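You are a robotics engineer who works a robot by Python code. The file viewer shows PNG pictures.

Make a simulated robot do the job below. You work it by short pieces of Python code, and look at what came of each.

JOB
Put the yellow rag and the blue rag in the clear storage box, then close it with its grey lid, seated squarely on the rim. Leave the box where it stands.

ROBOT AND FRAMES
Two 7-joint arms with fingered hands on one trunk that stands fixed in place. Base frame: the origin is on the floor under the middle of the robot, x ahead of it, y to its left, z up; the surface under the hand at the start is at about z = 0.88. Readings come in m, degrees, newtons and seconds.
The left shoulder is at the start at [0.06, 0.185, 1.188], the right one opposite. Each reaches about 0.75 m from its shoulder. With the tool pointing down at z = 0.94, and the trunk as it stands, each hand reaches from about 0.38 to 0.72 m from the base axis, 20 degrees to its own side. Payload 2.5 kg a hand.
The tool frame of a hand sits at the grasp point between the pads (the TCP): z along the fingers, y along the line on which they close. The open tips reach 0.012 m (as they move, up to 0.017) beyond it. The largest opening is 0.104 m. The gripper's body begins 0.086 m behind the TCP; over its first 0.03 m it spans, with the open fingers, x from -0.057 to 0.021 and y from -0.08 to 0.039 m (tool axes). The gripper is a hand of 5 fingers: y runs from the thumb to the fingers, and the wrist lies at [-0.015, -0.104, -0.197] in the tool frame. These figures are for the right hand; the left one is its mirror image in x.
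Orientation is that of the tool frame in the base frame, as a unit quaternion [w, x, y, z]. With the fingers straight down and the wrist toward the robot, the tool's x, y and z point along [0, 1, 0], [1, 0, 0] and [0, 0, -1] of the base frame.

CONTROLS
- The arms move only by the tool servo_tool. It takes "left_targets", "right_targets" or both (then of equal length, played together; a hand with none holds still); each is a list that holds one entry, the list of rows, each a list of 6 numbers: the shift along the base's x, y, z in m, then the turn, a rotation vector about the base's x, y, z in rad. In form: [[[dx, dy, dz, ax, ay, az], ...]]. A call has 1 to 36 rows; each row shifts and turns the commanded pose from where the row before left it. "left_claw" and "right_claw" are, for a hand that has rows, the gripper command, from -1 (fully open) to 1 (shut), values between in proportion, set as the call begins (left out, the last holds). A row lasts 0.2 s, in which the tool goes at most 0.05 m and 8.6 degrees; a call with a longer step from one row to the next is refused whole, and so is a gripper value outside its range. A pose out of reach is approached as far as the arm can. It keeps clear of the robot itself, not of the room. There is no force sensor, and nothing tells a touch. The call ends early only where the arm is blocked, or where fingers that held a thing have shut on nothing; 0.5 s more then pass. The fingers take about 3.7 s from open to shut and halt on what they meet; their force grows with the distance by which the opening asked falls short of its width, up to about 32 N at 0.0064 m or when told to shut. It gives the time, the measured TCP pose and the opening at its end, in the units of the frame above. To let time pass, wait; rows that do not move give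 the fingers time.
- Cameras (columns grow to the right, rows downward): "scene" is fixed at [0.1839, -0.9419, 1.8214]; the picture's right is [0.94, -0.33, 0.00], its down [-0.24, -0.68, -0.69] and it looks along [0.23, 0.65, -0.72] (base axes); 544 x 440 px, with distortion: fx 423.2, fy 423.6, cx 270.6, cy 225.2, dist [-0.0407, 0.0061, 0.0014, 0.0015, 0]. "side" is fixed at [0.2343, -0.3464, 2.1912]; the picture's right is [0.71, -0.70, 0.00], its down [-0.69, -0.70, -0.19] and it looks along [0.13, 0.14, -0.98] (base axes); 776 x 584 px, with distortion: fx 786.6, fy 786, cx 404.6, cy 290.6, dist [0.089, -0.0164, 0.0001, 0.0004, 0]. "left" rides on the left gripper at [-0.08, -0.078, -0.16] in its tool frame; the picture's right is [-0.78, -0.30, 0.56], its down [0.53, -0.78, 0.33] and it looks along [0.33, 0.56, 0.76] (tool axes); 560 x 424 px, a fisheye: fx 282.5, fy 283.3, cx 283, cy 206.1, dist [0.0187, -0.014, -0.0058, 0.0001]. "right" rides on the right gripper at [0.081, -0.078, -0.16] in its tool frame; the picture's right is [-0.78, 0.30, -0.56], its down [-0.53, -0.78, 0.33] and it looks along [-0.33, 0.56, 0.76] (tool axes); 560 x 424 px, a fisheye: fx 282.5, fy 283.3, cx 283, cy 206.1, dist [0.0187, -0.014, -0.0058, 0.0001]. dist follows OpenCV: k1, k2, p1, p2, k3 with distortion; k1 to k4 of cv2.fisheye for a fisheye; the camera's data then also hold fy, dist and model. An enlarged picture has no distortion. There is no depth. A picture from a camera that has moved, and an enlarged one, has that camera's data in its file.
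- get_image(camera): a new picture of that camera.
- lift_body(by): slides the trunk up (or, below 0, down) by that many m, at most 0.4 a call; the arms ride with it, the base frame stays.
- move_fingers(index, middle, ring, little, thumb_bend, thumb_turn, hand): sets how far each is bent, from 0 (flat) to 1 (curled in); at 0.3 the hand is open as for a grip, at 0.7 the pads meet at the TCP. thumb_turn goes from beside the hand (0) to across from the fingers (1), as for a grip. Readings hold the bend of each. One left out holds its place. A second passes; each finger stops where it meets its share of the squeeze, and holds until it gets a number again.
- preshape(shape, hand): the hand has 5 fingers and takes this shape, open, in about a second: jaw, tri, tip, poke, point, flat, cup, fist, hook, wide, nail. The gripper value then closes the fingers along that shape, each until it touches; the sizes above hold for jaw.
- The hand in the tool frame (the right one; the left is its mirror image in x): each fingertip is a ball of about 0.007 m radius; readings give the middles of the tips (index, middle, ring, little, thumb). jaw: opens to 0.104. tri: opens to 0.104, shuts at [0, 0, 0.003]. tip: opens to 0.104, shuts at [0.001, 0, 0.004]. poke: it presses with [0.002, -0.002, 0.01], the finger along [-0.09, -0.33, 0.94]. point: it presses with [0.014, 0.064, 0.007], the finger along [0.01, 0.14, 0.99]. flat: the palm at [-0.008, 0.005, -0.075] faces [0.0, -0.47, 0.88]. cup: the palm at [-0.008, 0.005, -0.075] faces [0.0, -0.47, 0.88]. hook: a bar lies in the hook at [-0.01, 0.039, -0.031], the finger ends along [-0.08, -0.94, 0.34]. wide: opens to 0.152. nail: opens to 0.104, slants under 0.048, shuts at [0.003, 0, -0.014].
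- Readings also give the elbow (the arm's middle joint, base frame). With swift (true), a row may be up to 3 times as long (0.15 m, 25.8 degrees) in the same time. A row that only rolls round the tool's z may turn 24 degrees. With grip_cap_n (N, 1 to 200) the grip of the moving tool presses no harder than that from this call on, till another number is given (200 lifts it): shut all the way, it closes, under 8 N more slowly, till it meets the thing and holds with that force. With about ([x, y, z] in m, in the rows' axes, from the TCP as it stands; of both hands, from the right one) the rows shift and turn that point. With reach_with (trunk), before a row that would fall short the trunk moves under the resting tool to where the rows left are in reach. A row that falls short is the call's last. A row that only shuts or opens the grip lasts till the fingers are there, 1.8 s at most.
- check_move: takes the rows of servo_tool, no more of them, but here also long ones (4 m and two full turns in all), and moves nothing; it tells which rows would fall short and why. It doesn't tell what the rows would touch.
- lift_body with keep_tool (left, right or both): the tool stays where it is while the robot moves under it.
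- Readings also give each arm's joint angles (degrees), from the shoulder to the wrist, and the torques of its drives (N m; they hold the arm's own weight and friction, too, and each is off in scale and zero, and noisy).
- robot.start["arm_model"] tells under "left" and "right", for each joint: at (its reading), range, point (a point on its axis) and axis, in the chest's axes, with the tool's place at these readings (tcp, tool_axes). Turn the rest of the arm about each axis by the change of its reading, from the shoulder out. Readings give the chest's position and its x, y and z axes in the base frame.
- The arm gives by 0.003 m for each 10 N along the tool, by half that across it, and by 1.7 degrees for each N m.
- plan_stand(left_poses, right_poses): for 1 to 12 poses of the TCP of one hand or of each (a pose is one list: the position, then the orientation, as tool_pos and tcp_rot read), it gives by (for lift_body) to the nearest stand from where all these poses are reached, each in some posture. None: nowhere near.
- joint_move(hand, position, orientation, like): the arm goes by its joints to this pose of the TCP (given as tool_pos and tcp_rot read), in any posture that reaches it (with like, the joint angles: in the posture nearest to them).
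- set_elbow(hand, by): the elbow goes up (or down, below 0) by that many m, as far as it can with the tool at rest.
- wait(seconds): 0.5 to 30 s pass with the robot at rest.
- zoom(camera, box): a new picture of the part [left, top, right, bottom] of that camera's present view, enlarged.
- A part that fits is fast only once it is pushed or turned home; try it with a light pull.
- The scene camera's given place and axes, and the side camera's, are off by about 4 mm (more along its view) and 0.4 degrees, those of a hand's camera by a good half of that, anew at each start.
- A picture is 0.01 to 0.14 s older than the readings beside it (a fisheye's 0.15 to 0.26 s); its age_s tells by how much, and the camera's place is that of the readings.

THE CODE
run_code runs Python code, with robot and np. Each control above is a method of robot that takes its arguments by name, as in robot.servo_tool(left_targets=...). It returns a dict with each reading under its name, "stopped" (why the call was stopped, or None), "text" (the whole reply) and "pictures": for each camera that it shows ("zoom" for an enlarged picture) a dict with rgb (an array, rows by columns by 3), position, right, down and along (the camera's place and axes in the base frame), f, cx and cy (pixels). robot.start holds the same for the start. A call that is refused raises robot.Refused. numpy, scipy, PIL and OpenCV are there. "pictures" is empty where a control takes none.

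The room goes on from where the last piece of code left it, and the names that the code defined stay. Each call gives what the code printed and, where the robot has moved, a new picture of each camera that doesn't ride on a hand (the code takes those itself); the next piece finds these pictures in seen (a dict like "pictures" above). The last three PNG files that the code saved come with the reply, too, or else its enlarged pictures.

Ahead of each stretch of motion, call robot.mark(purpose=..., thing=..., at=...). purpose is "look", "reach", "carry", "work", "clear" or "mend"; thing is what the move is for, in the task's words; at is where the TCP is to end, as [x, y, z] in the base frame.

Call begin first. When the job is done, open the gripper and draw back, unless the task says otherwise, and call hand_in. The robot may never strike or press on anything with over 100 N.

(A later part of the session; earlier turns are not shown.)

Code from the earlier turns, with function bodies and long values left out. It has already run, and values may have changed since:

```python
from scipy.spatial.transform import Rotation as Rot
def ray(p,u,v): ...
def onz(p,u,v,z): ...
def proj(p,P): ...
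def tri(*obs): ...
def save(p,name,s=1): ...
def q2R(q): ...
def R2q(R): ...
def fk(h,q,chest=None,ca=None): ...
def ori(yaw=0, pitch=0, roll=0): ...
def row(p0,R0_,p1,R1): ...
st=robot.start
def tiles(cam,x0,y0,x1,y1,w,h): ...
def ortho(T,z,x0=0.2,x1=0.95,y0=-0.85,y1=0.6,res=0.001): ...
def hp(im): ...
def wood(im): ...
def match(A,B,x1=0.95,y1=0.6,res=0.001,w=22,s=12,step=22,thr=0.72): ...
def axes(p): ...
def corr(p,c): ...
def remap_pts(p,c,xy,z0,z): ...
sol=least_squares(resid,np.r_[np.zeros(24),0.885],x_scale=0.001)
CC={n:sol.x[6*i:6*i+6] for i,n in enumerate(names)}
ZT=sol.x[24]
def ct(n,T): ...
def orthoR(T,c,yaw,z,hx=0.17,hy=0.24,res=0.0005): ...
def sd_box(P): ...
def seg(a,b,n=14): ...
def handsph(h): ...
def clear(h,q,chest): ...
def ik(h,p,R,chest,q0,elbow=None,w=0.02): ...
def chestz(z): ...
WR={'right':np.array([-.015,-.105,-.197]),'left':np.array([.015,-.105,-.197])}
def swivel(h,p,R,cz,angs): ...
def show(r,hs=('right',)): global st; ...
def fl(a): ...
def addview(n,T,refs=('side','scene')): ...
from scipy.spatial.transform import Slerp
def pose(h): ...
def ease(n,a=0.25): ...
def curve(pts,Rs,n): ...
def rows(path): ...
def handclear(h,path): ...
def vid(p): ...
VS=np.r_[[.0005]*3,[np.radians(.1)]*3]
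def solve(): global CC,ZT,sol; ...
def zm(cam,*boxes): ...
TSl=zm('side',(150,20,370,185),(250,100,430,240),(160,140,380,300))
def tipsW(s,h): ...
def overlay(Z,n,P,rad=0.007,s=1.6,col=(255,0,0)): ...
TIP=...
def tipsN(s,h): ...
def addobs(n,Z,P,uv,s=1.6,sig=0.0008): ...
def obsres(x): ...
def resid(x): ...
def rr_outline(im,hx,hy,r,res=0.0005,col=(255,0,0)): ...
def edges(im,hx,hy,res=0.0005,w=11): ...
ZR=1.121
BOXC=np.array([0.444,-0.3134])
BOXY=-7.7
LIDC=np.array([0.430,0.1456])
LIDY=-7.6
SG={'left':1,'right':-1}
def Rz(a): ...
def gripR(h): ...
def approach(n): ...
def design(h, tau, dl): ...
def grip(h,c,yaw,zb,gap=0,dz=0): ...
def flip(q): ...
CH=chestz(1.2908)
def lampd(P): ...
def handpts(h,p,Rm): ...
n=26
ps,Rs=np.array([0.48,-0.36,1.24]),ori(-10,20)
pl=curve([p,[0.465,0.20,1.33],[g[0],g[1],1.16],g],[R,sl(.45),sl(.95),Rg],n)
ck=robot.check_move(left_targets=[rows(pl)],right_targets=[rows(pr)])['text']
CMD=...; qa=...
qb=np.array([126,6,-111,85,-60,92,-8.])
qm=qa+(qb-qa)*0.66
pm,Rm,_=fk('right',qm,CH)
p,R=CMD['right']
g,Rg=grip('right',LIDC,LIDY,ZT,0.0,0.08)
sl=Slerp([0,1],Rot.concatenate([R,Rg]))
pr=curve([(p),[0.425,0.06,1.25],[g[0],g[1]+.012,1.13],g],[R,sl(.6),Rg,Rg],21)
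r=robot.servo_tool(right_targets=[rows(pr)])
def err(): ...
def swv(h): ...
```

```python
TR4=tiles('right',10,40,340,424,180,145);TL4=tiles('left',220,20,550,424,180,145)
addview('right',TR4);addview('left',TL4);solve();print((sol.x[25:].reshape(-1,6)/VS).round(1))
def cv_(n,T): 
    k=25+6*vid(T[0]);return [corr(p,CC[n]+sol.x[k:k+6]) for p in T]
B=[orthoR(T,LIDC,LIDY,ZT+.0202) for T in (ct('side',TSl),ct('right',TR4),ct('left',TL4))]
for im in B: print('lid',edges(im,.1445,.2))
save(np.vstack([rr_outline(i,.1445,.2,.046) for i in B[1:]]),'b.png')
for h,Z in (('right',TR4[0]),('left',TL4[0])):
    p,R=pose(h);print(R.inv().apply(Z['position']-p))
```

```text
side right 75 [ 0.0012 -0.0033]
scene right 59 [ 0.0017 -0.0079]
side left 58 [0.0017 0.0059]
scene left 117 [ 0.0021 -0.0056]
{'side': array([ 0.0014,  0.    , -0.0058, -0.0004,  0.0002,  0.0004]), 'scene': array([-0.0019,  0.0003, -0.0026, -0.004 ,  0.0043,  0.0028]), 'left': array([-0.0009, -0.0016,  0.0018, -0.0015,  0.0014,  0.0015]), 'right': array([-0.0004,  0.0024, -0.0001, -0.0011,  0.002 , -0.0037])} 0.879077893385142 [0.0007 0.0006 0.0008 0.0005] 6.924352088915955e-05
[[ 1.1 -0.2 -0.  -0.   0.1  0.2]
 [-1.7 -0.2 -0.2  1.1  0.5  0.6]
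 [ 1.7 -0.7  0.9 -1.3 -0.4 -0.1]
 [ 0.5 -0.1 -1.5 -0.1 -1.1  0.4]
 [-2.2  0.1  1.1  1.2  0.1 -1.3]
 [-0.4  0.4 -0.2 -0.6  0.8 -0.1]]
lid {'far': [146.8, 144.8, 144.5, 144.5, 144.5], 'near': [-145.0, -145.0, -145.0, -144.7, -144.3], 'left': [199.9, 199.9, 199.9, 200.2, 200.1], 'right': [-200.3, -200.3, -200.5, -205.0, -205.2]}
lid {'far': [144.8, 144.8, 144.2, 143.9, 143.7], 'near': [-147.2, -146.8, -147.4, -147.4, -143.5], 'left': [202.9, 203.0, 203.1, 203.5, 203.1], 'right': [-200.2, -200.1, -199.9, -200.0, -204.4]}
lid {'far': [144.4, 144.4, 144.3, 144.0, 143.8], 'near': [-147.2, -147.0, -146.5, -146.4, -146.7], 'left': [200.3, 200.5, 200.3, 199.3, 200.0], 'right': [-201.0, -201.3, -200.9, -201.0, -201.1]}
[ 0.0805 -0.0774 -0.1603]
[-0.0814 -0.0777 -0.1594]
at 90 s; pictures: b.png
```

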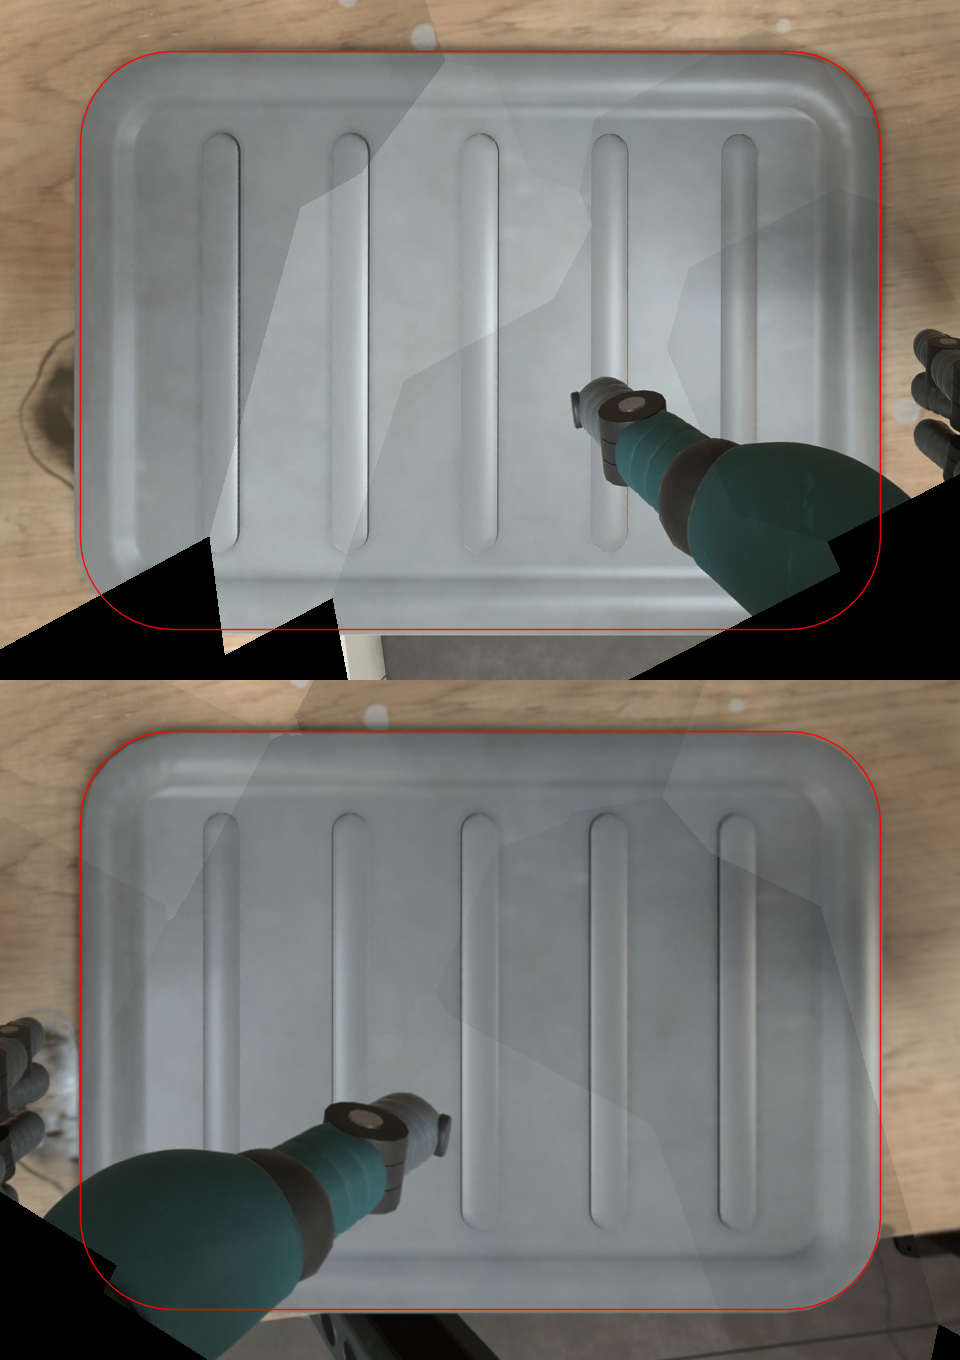

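```python
LIDC=np.array([0.4298,0.1455])
def both(P,**k):
    r=robot.servo_tool(left_targets=[rows(P['left'])],right_targets=[rows(P['right'])],**k)
    for h in SG: CMD[h]=P[h][-1]
    show(r,('left','right'));err();return r
def local(P,c,yaw,zb): return Rz(-yaw).apply(np.array(P)-np.r_[c,zb])
P={}
for h in SG:
    p,R=pose(h);g,Rg=grip(h,LIDC,LIDY,ZT,0.005)
    P[h]=curve([p,grip(h,LIDC,LIDY,ZT,0.010,0.03)[0],g],[R,Rg,Rg],12)
r=both(P);SFREE=r
for h in SG: print(h,local(tipsW(st,h),LIDC,LIDY,ZT)*1000)
save(zm('right',(180,120,380,280))[0],'a.png',1.6);save(zm('left',(190,120,390,280))[0],'b.png',1.6);save(zm('scene',(205,185,275,242))[0],'c.png',1.6)
```

```text
stopped None t 95.4 chest [0.0043, 0.0018, 1.2949]
left [0.4635, 0.3074, 0.9262] [0.042, 0.04, 0.952, -0.301] gap 0.104 q [77.0, 60.6, -103.6, 83.1, 81.3, -59.6, 113.5] elbow [0.2059, 0.4129, 1.256] tq [9.02, 1.08, 3.91, -0.28, -0.11, 0.07, -0.15] bend [0.3, 0.3, 0.3, 0.3, 0.3, 0.97]
  clear {'up': 0.403, 'fore': 0.415, 'cam': 0.432, 'hand': 0.409}
right [0.423, -0.0156, 0.9151] [-0.197, 0.974, -0.085, 0.072] gap 0.0971 q [85.3, 8.5, -118.7, 87.2, -99.8, 74.2, 5.3] elbow [0.328, -0.2088, 1.265] tq [7.66, -0.88, 2.45, 0.46, 0.07, 0.06, 0.03] bend [0.31, 0.3, 0.3, 0.31, 0.34, 0.97]
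  clear {'up': 0.095, 'fore': 0.035, 'cam': 0.082, 'hand': 0.036}
left err mm [ 1.  -0.9 -0.3] deg [0.06 0.03 0.24]
right err mm [ 2.7 -1.3 -1.8] deg [-0.54 -0.02  0.06]
left [[ 18.0747 212.1032  12.0492]
 [  0.5586 210.4272   9.1544]
 [-16.469  212.2477  10.421 ]
 [-33.5152 219.0927  25.2582]
 [ 12.6621 115.4281  79.2604]]
right [[  19.1759 -212.0182   11.398 ]
 [   2.5943 -211.8881    8.2289]
 [ -15.1314 -212.51      9.6265]
 [ -31.1482 -216.1233   25.2126]
 [  15.0117 -104.2637   58.7101]]
at 96 s; pictures: scene, side, a.png, b.png, c.png
```

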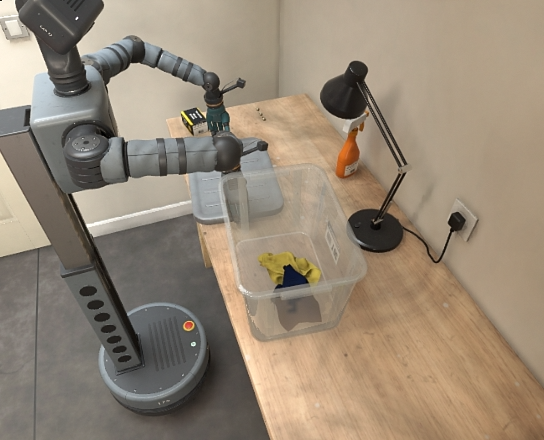

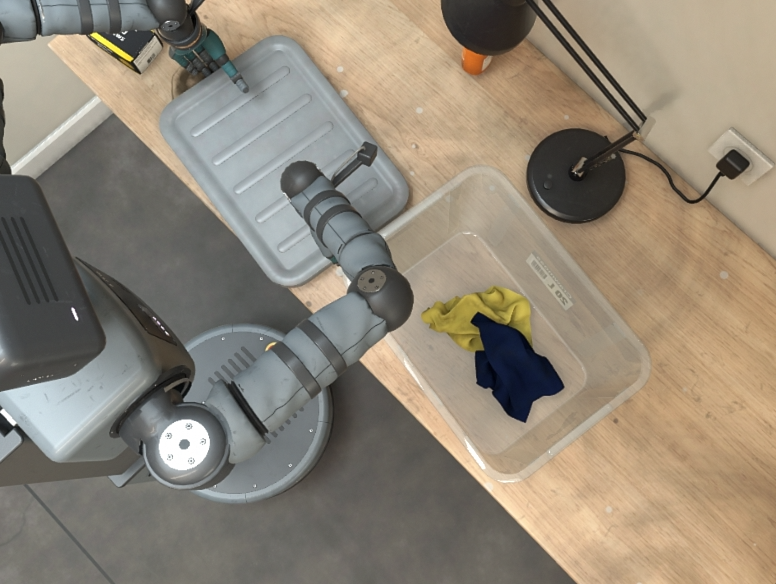

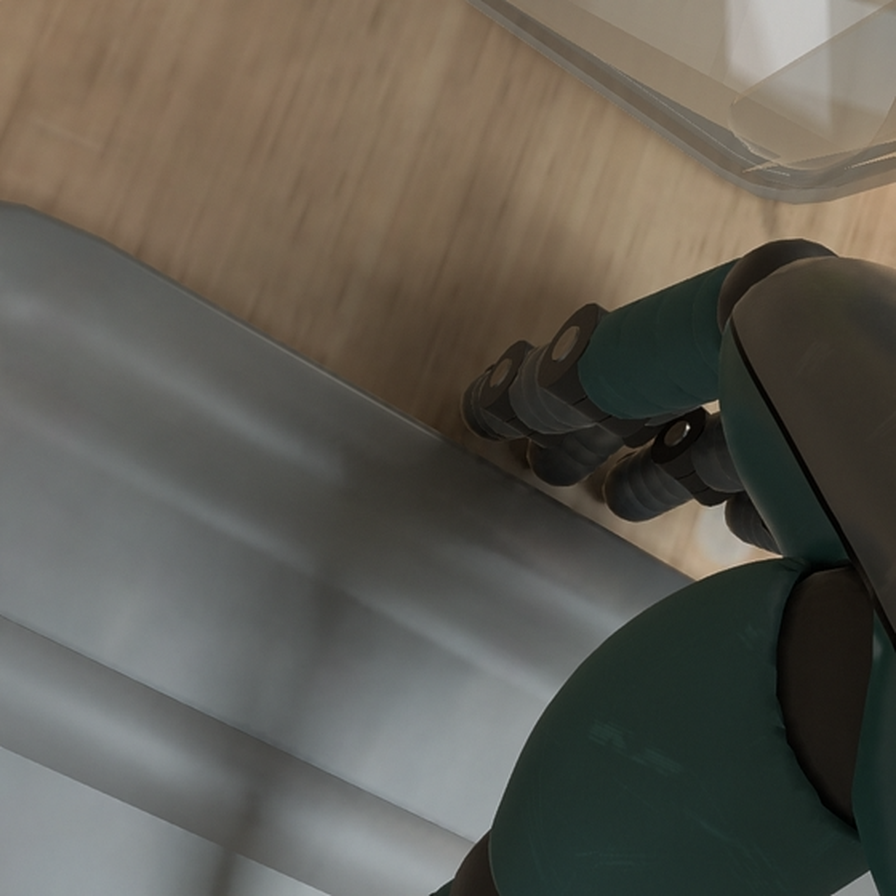

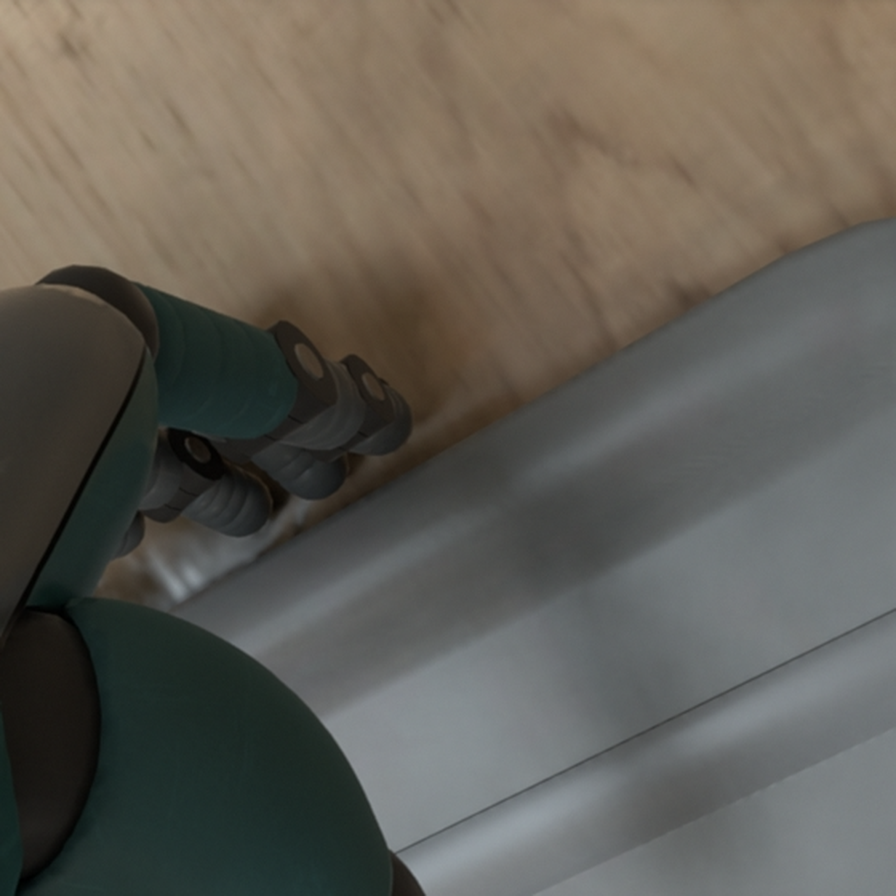

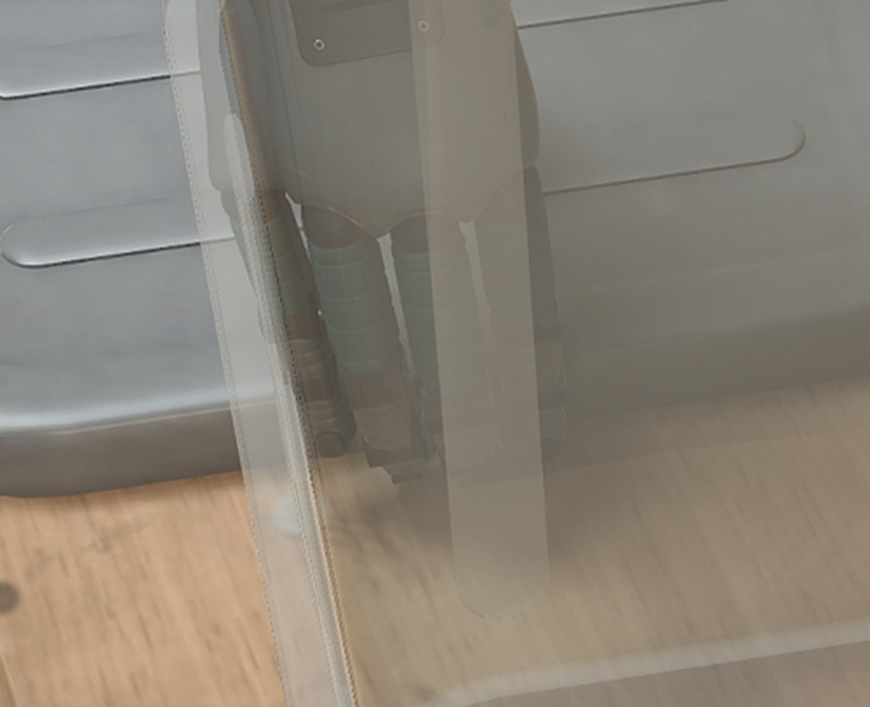

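```python
def jac(h,s,pt):
    q=np.array(s[h+'_joint angles'],float);J=[]
    def f(q): p,R,_=fk(h,q,s['chest position']);return p+R@pt
    for i in range(7):
        d=np.zeros(7);d[i]=.1;J.append((f(q+d)-f(q-d))/np.radians(.2))
    return np.array(J)
def force(h,s,s0):
    J=jac(h,s,TIP[h][:3].mean(0));w=1/np.array([1,1.2,.6,.7,.15,.15,.08])
    dt=np.array(s[h+'_joint torques'])-s0[h+'_joint torques']
    return np.linalg.lstsq(J*w[:,None],dt*w,rcond=None)[0]
def shift(d,n,yaw):
    return {h:curve([CMD[h][0],CMD[h][0]+Rz(yaw).apply(d[h])],[CMD[h][1]]*2,n) for h in SG}
r=both(shift({'left':[-0.0007,-0.0105,0.0007],'right':[-0.002,0.0105,0.002]},7,LIDY));SQ=r
for h in SG: print(h,(local(tipsW(st,h),LIDC,LIDY,ZT)*1000).round(1),'F',force(h,st,SFREE),st[h+'_fingertips'])
save(zm('right',(180,120,380,280))[0],'a.png',1.6);save(zm('left',(190,120,390,280))[0],'b.png',1.6)
```

```text
stopped None t 100.3 chest [0.0054, 0.001, 1.2945]
left [0.4614, 0.3001, 0.9264] [0.043, 0.043, 0.953, -0.298] gap 0.1041 q [77.2, 60.5, -103.6, 85.1, 79.7, -60.1, 116.0] elbow [0.2051, 0.4114, 1.2564] tq [8.97, -0.07, 4.72, 1.33, 0.79, 0.36, -0.2] bend [0.3, 0.29, 0.29, 0.3, 0.3, 0.97]
  clear {'up': 0.402, 'fore': 0.405, 'cam': 0.422, 'hand': 0.4}
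right [0.4222, -0.0075, 0.9183] [-0.196, 0.974, -0.086, 0.074] gap 0.0977 q [85.1, 7.2, -118.3, 86.3, -99.4, 74.8, 5.7] elbow [0.3287, -0.203, 1.2617] tq [9.49, -2.11, 4.34, 0.8, -0.06, -1.22, 0.02] bend [0.29, 0.29, 0.29, 0.31, 0.34, 0.97]
  clear {'up': 0.094, 'fore': 0.038, 'cam': 0.088, 'hand': 0.042}
left err mm [ 1.   2.1 -0.8] deg [ 0.43 -0.2  -0.03]
right err mm [ 2.5 -3.8 -0.6] deg [-0.66 -0.21 -0.11]
left [[ 17.6 205.   11.4]
 [  0.5 204.9   9.2]
 [-17.1 205.9   9.9]
 [-34.3 211.9  25.7]
 [ 11.2 107.7  79.1]] F [-1.208  -4.1667  1.7284] [[-0.0064, 0.0595, 0.0037], [0.0108, 0.0607, 0.0033], [0.0281, 0.0612, -0.0001], [0.043, 0.0573, -0.0187], [0.0, -0.059, 0.0018]]
right [[  17.7 -205.8   14.3]
 [   0.7 -207.5   11.3]
 [ -16.5 -207.2   11.6]
 [ -33.1 -208.1   28.3]
 [  13.2  -96.3   61.8]] F [1.0513 5.277  1.2404] [[0.0057, 0.0586, 0.0027], [-0.0114, 0.0616, 0.0026], [-0.0284, 0.0615, 0.0002], [-0.043, 0.056, -0.0175], [-0.0007, -0.0607, 0.0014]]
at 101 s; pictures: scene, side, a.png, b.png
```

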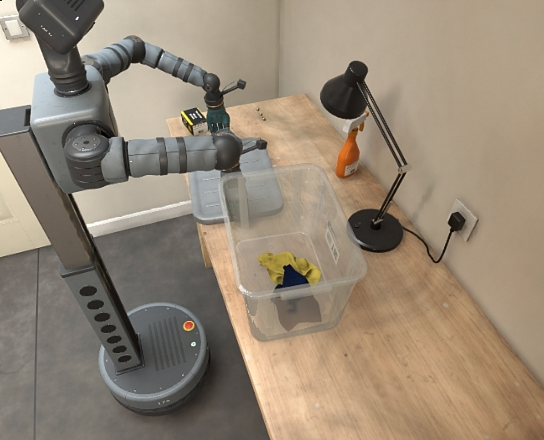

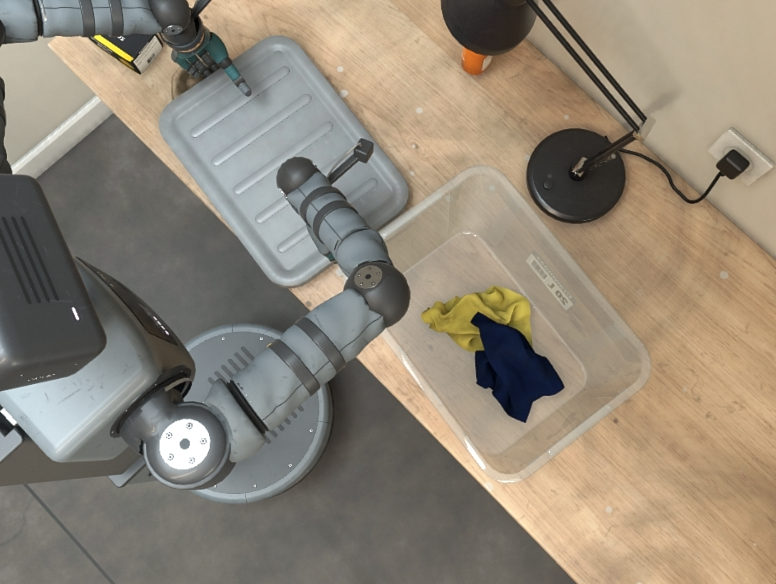

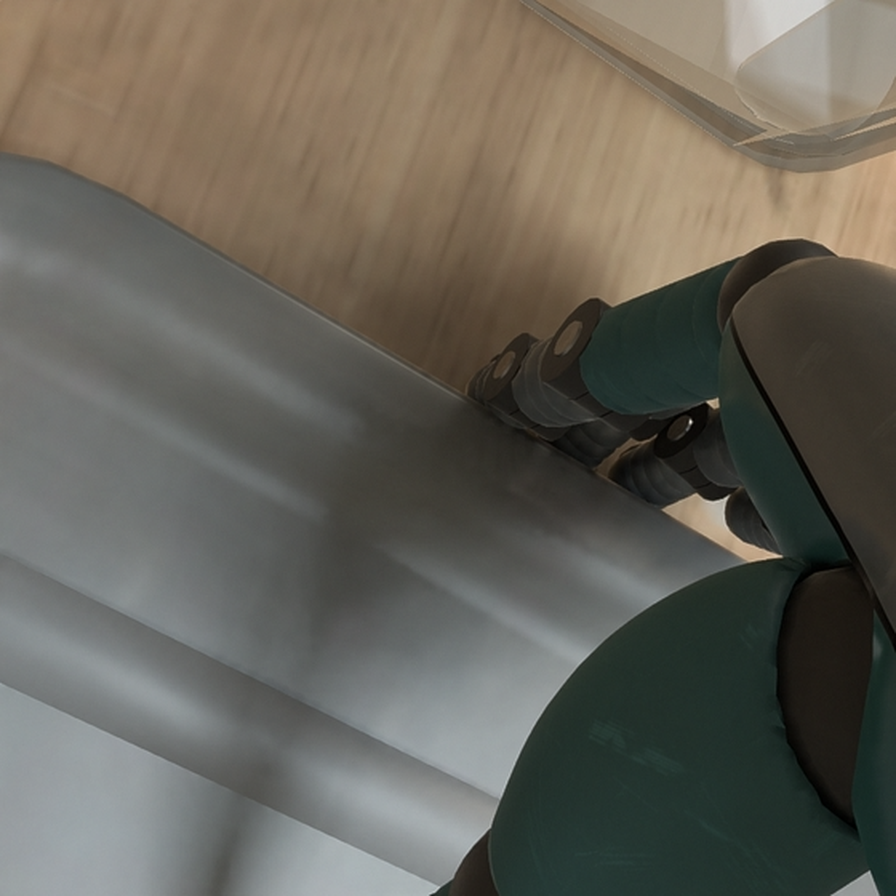

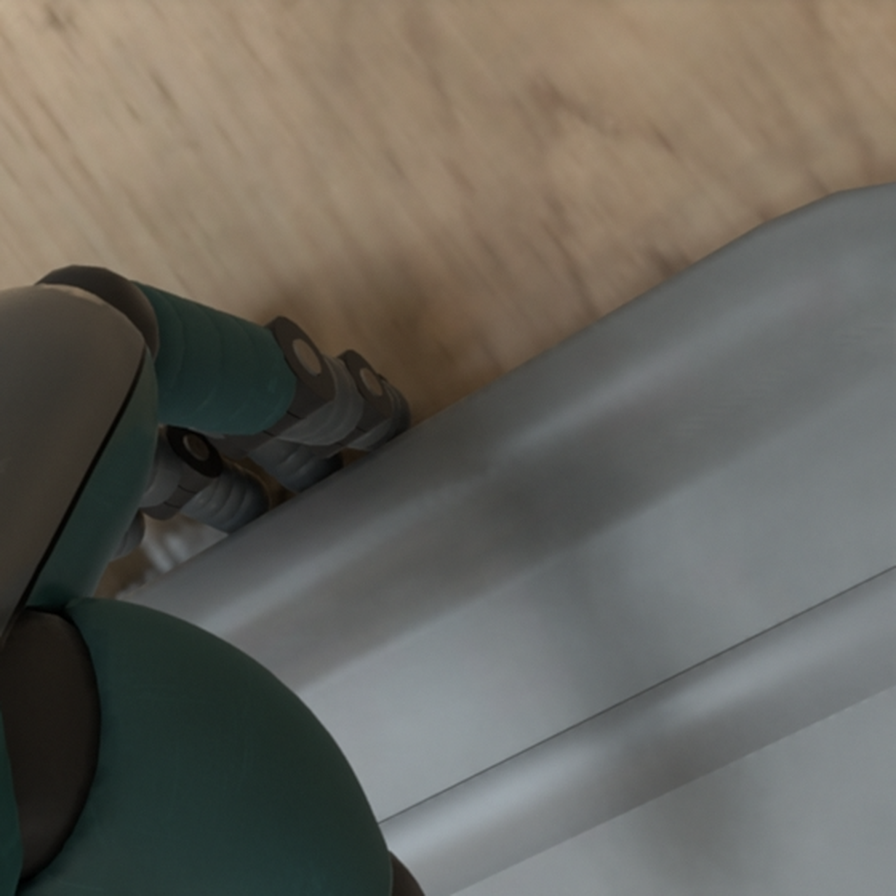

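```python
r=both(shift({'left':[0,-0.006,0.0],'right':[0,0.006,-0.0005]},4,LIDY));SQ=r
for h in SG: print(h,(local(tipsW(st,h),LIDC,LIDY,ZT)*1000).round(1),'F',force(h,st,SFREE),st[h+'_fingertips'])
GR0=zm('right',(180,120,380,280))[0];GL0=zm('left',(190,120,390,280))[0]
save(GR0,'a.png',1.6);save(GL0,'b.png',1.6)
```

```text
stopped None t 104.1 chest [0.0056, 0.0014, 1.2945]
left [0.4604, 0.298, 0.9268] [0.04, 0.043, 0.955, -0.292] gap 0.1007 q [77.3, 60.2, -103.7, 85.7, 78.8, -60.9, 117.0] elbow [0.2066, 0.4106, 1.2571] tq [8.95, -4.11, 5.85, 4.25, 2.35, 1.23, -0.21] bend [0.31, 0.29, 0.29, 0.3, 0.3, 0.97]
  clear {'up': 0.402, 'fore': 0.401, 'cam': 0.418, 'hand': 0.396}
right [0.4209, -0.0056, 0.9173] [-0.191, 0.975, -0.085, 0.073] gap 0.0984 q [85.0, 6.0, -118.2, 85.2, -99.0, 75.6, 5.5] elbow [0.3295, -0.1958, 1.2627] tq [9.58, -5.0, 6.57, 1.1, -0.15, -3.54, 0.01] bend [0.27, 0.28, 0.29, 0.31, 0.34, 0.97]
  clear {'up': 0.093, 'fore': 0.041, 'cam': 0.095, 'hand': 0.046}
left err mm [ 0.8  6.  -0.4] deg [ 1.17  0.11 -0.1 ]
right err mm [ 0.4 -7.9 -1.1] deg [-1.24 -0.07 -0.01]
left [[ 15.4 204.2  13.9]
 [ -0.1 203.8   9.9]
 [-17.1 203.8  11.4]
 [-35.1 210.   27.1]
 [ 10.7 105.1  78.9]] F [ -1.9756 -12.0158   2.4044] [[-0.0053, 0.0595, 0.0017], [0.0105, 0.0615, 0.0033], [0.0272, 0.0607, -0.0001], [0.043, 0.0573, -0.0187], [0.0, -0.059, 0.0018]]
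right [[  16.1 -206.    13.6]
 [  -0.4 -205.8   10.1]
 [ -17.2 -207.    12.4]
 [ -34.6 -206.6   28. ]
 [  11.6  -94.4   60.2]] F [ 2.6673 13.3932 -2.3267] [[0.0057, 0.0602, 0.0023], [-0.0111, 0.0616, 0.0035], [-0.0274, 0.0621, -0.0012], [-0.043, 0.056, -0.0175], [-0.0007, -0.0607, 0.0014]]
at 104 s; pictures: scene, side, a.png, b.png
```

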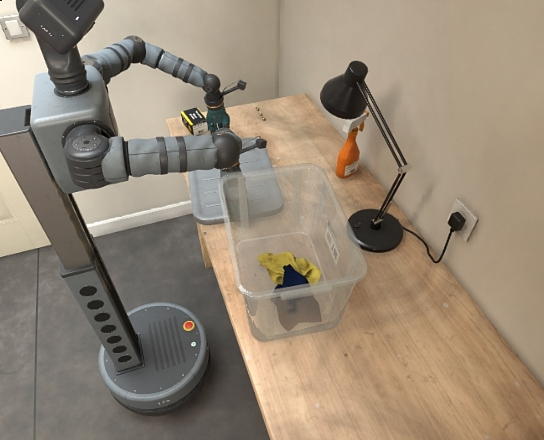

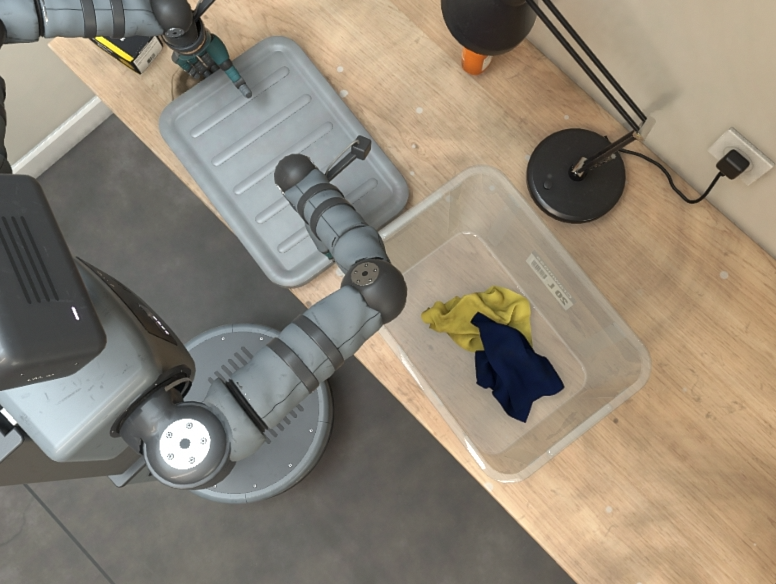

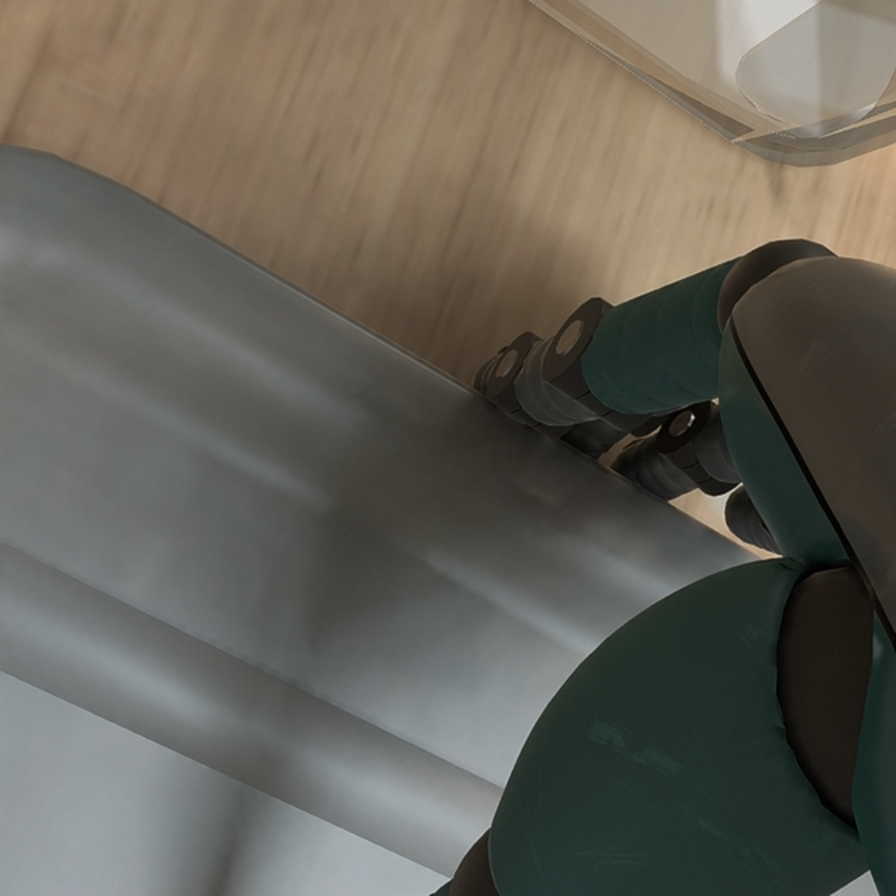

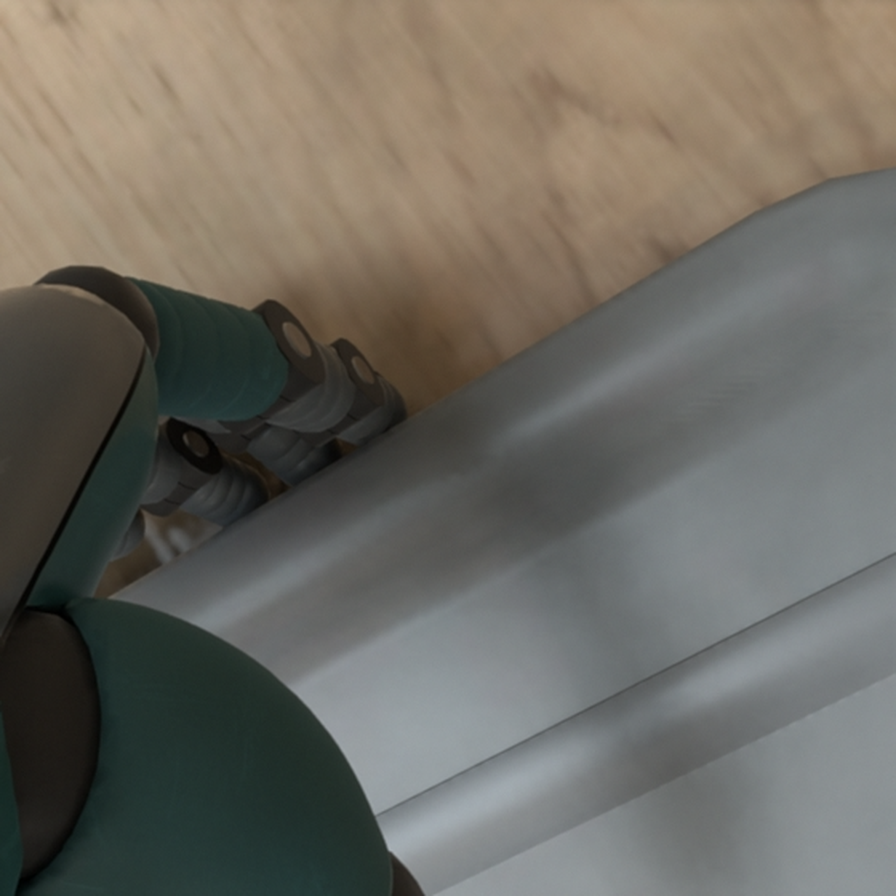

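```python
robot.mark(purpose='carry',thing='grey lid',at=fl(grip('right',BOXC,BOXY,ZR-0.02)[0]))
r=both(shift({h:[0,0.001,0.035] for h in SG},7,LIDY))
for h in SG: print(h,(local(tipsW(st,h),LIDC,LIDY,ZT)*1000).round(1),'F',force(h,st,SFREE),st[h+'_fingertips'])
GR1=zm('right',(180,120,380,280))[0];GL1=zm('left',(190,120,390,280))[0]
save(GR1,'a.png',1.6);save(GL1,'b.png',1.6)
```

```text
stopped None t 106.0 chest [0.0056, 0.0013, 1.2945]
left [0.4608, 0.3022, 0.9626] [0.042, 0.041, 0.956, -0.288] gap 0.102 q [81.2, 63.2, -101.5, 89.7, 79.4, -66.7, 117.0] elbow [0.1971, 0.4149, 1.2708] tq [8.93, -5.49, 6.33, 5.12, 3.28, 1.51, -0.32] bend [0.32, 0.3, 0.3, 0.3, 0.3, 0.97]
  clear {'up': 0.402, 'fore': 0.407, 'cam': 0.422, 'hand': 0.396}
right [0.422, -0.0044, 0.9488] [-0.188, 0.976, -0.084, 0.071] gap 0.0981 q [89.0, 7.5, -115.8, 88.9, -96.1, 78.9, 5.5] elbow [0.3296, -0.2017, 1.2841] tq [10.11, -4.88, 8.1, 0.39, -0.29, -4.73, 0.03] bend [0.29, 0.3, 0.3, 0.31, 0.34, 0.97]
  clear {'up': 0.113, 'fore': 0.063, 'cam': 0.099, 'hand': 0.044}
left err mm [1.  9.2 0.4] deg [ 1.62 -0.05  0.21]
right err mm [ 1.4 -7.7 -4.6] deg [-1.59  0.17  0.14]
left [[ 15.8 206.3  50. ]
 [ -0.5 204.7  46.7]
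 [-16.6 207.   47.8]
 [-35.5 214.2  63.2]
 [ 11.4 107.6 114.4]] F [ -2.7418 -15.6579   3.3081] [[-0.0059, 0.0575, 0.0032], [0.0107, 0.0581, 0.0047], [0.0264, 0.0596, 0.0004], [0.043, 0.0573, -0.0187], [-0.0006, -0.0603, 0.0026]]
right [[  17.2 -204.9   46.4]
 [   0.9 -202.    41.9]
 [ -15.2 -202.6   44.8]
 [ -33.6 -205.4   60. ]
 [  12.5  -92.9   91.4]] F [ 3.8247 17.9082 -2.6858] [[0.0059, 0.0599, 0.0014], [-0.0109, 0.0592, 0.0046], [-0.0266, 0.0589, -0.0003], [-0.043, 0.056, -0.0175], [-0.0007, -0.0607, 0.0014]]
at 106 s; pictures: scene, side, a.png, b.png
```

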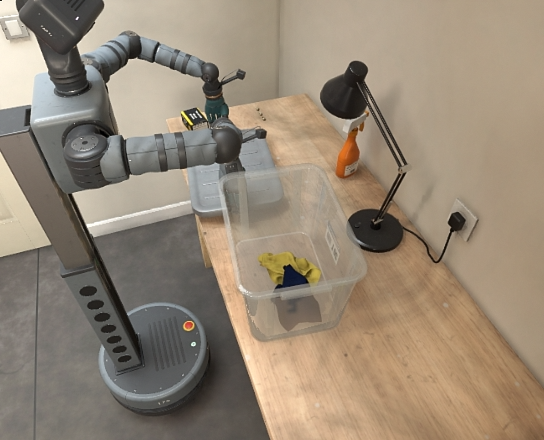

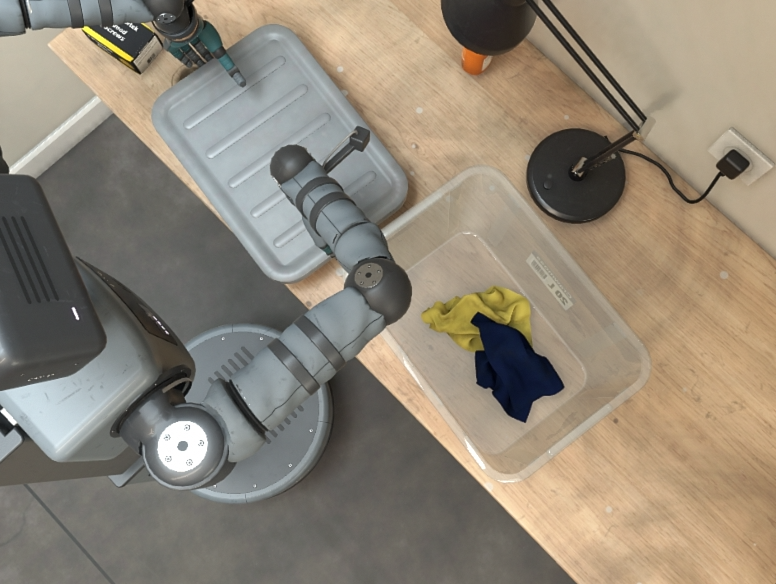

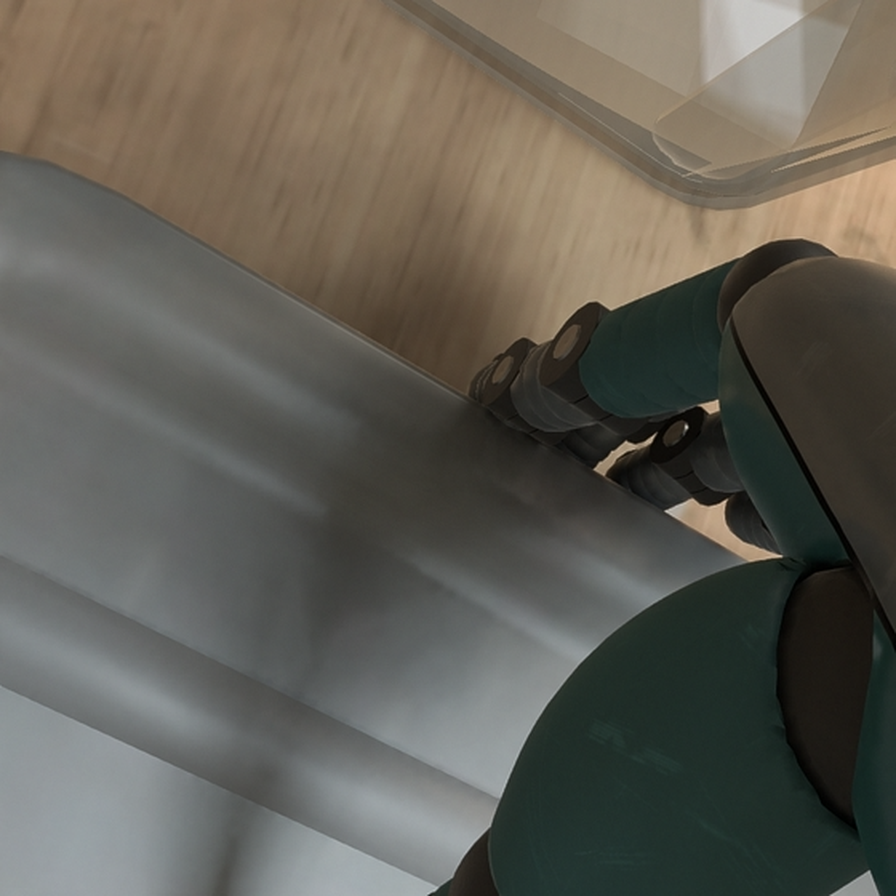

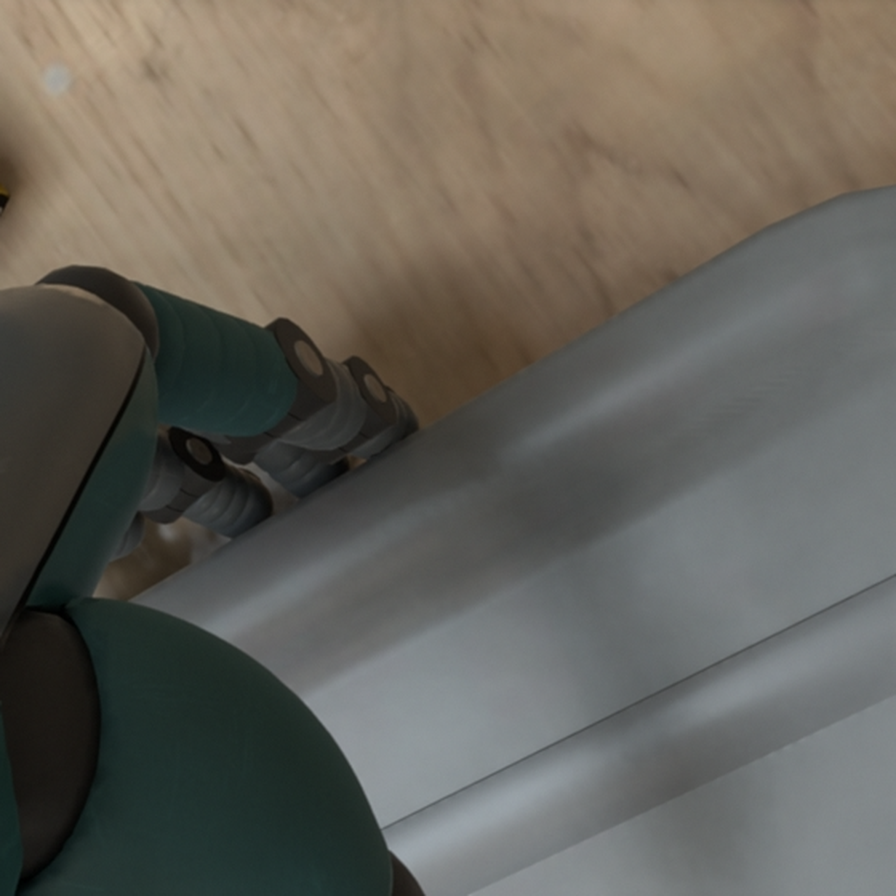

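```python
D=np.r_[BOXC-LIDC-[0.0002,0.0015]];zb=ZT+0.034;up=ZR+0.04-zb
P={}
for h in SG:
    p,R=CMD[h];lv=0.0035 if h=='right' else -0.001
    P[h]=curve([p,p+[0,0.004,up*.55+lv],p+[0,0.0,up+lv],p+[D[0]*.3,D[1]*.3,up+lv+.003],p+[D[0]*.92,D[1]*.92,up+lv],p+[D[0],D[1],ZR+0.016-zb+lv]],[R]*6,36)
off=pose('right')[0]-CMD['right'][0]
print(handclear('right',[(a+off,b) for a,b in P['right']]))
print(np.array([sd_box(R.apply(TIP['right'])+p+off).min()-.009 for p,R in P['right']]))
ex=[[0,0,-.04,0,0,0]]
ck=robot.check_move(left_targets=[rows(P['left'])],right_targets=[rows(P['right'])])['text'];print(ck)
ck2=robot.check_move(left_targets=[rows(P['left'][::2])+ex],right_targets=[rows(P['right'][::2])+ex])['text'];print(ck2)
if 'every row' in ck and 'every row' in ck2:
    r=both(P)
    for h in SG: print(h,(local(tipsW(st,h),BOXC,BOXY,ZR)*1000).round(1))
    save(robot.get_image(camera='right')['pictures']['right'],'a.png',1.6);save(robot.get_image(camera='left')['pictures']['left'],'b.png',1.6)
```

```text
[0.0427 0.0427 0.0426 0.0424 0.0422 0.0419 0.0414 0.0382 0.0368 0.0304
 0.0286 0.0308 0.0378 0.0468 0.0526 0.0561 0.0593 0.0598 0.06   0.0601
 0.0601 0.0601 0.0599 0.0597 0.0595 0.0591 0.0584 0.0571 0.0551 0.0527
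 0.0499 0.0466 0.0432 0.0403 0.0387 0.0379 0.0377]
[0.0631 0.0631 0.0629 0.0627 0.0624 0.062  0.0614 0.0607 0.0599 0.0588
 0.0487 0.0463 0.0467 0.0482 0.0457 0.0424 0.0432 0.0436 0.0439 0.044
 0.044  0.0439 0.0438 0.0436 0.0434 0.043  0.0423 0.0409 0.039  0.0366
 0.0337 0.0305 0.027  0.0236 0.0208 0.0195 0.0191]
every row is in reach
left fingertips at the last pose, as now bent (base frame): [[0.487, -0.124, 1.15], [0.47, -0.122, 1.146], [0.454, -0.119, 1.148], [0.437, -0.109, 1.163], [0.469, -0.218, 1.217]]
right fingertips at the last pose, as now bent (base frame): [[0.434, -0.512, 1.154], [0.418, -0.507, 1.151], [0.402, -0.506, 1.153], [0.384, -0.507, 1.168], [0.445, -0.403, 1.202]]
every row is in reach
left fingertips at the last pose, as now bent (base frame): [[0.487, -0.124, 1.11], [0.47, -0.122, 1.107], [0.454, -0.119, 1.108], [0.437, -0.108, 1.123], [0.468, -0.218, 1.177]]
right fingertips at the last pose, as now bent (base frame): [[0.434, -0.512, 1.114], [0.418, -0.507, 1.111], [0.402, -0.505, 1.112], [0.384, -0.506, 1.128], [0.445, -0.403, 1.162]]
stopped None t 113.7 chest [0.0046, -0.0034, 1.2956]
left [0.4801, -0.1602, 1.187] [0.043, 0.041, 0.956, -0.286] gap 0.1013 q [106.3, -19.1, -89.3, 41.0, 96.3, -98.2, 147.2] elbow [0.3007, 0.077, 1.3655] tq [11.27, -4.88, 7.39, 0.96, 2.57, 3.39, -0.27] bend [0.33, 0.3, 0.31, 0.3, 0.3, 0.97]
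  clear {'up': 0.265, 'fore': 0.237, 'cam': 0.243, 'hand': 0.041}
right [0.4347, -0.467, 1.1798] [-0.191, 0.975, -0.085, 0.072] gap 0.0984 q [122.7, 72.8, -110.2, 78.7, -98.9, 100.3, -76.1] elbow [0.1438, -0.4389, 1.3415] tq [6.93, -8.92, 5.25, 3.72, 2.55, -1.32, 0.06] bend [0.28, 0.3, 0.31, 0.31, 0.34, 0.97]
  clear {'up': 0.214, 'fore': 0.206, 'cam': 0.237, 'hand': 0.045}
left err mm [6.3 7.2 1.9] deg [ 1.84 -0.17  0.26]
right err mm [ 0.1 -9.9 -1. ] deg [-1.23  0.04  0.02]
left [[ 21.  202.8  33.5]
 [  4.7 202.   29.4]
 [-11.4 204.4  30.5]
 [-30.4 211.4  45.9]
 [ 16.8 104.7  96.7]]
right [[  16.5 -208.6   35.1]
 [   0.2 -205.7   30.6]
 [ -16.9 -206.3   33.4]
 [ -34.3 -209.2   48.6]
 [  11.7  -96.9   80.8]]
at 114 s; pictures: scene, side, a.png, b.png
```

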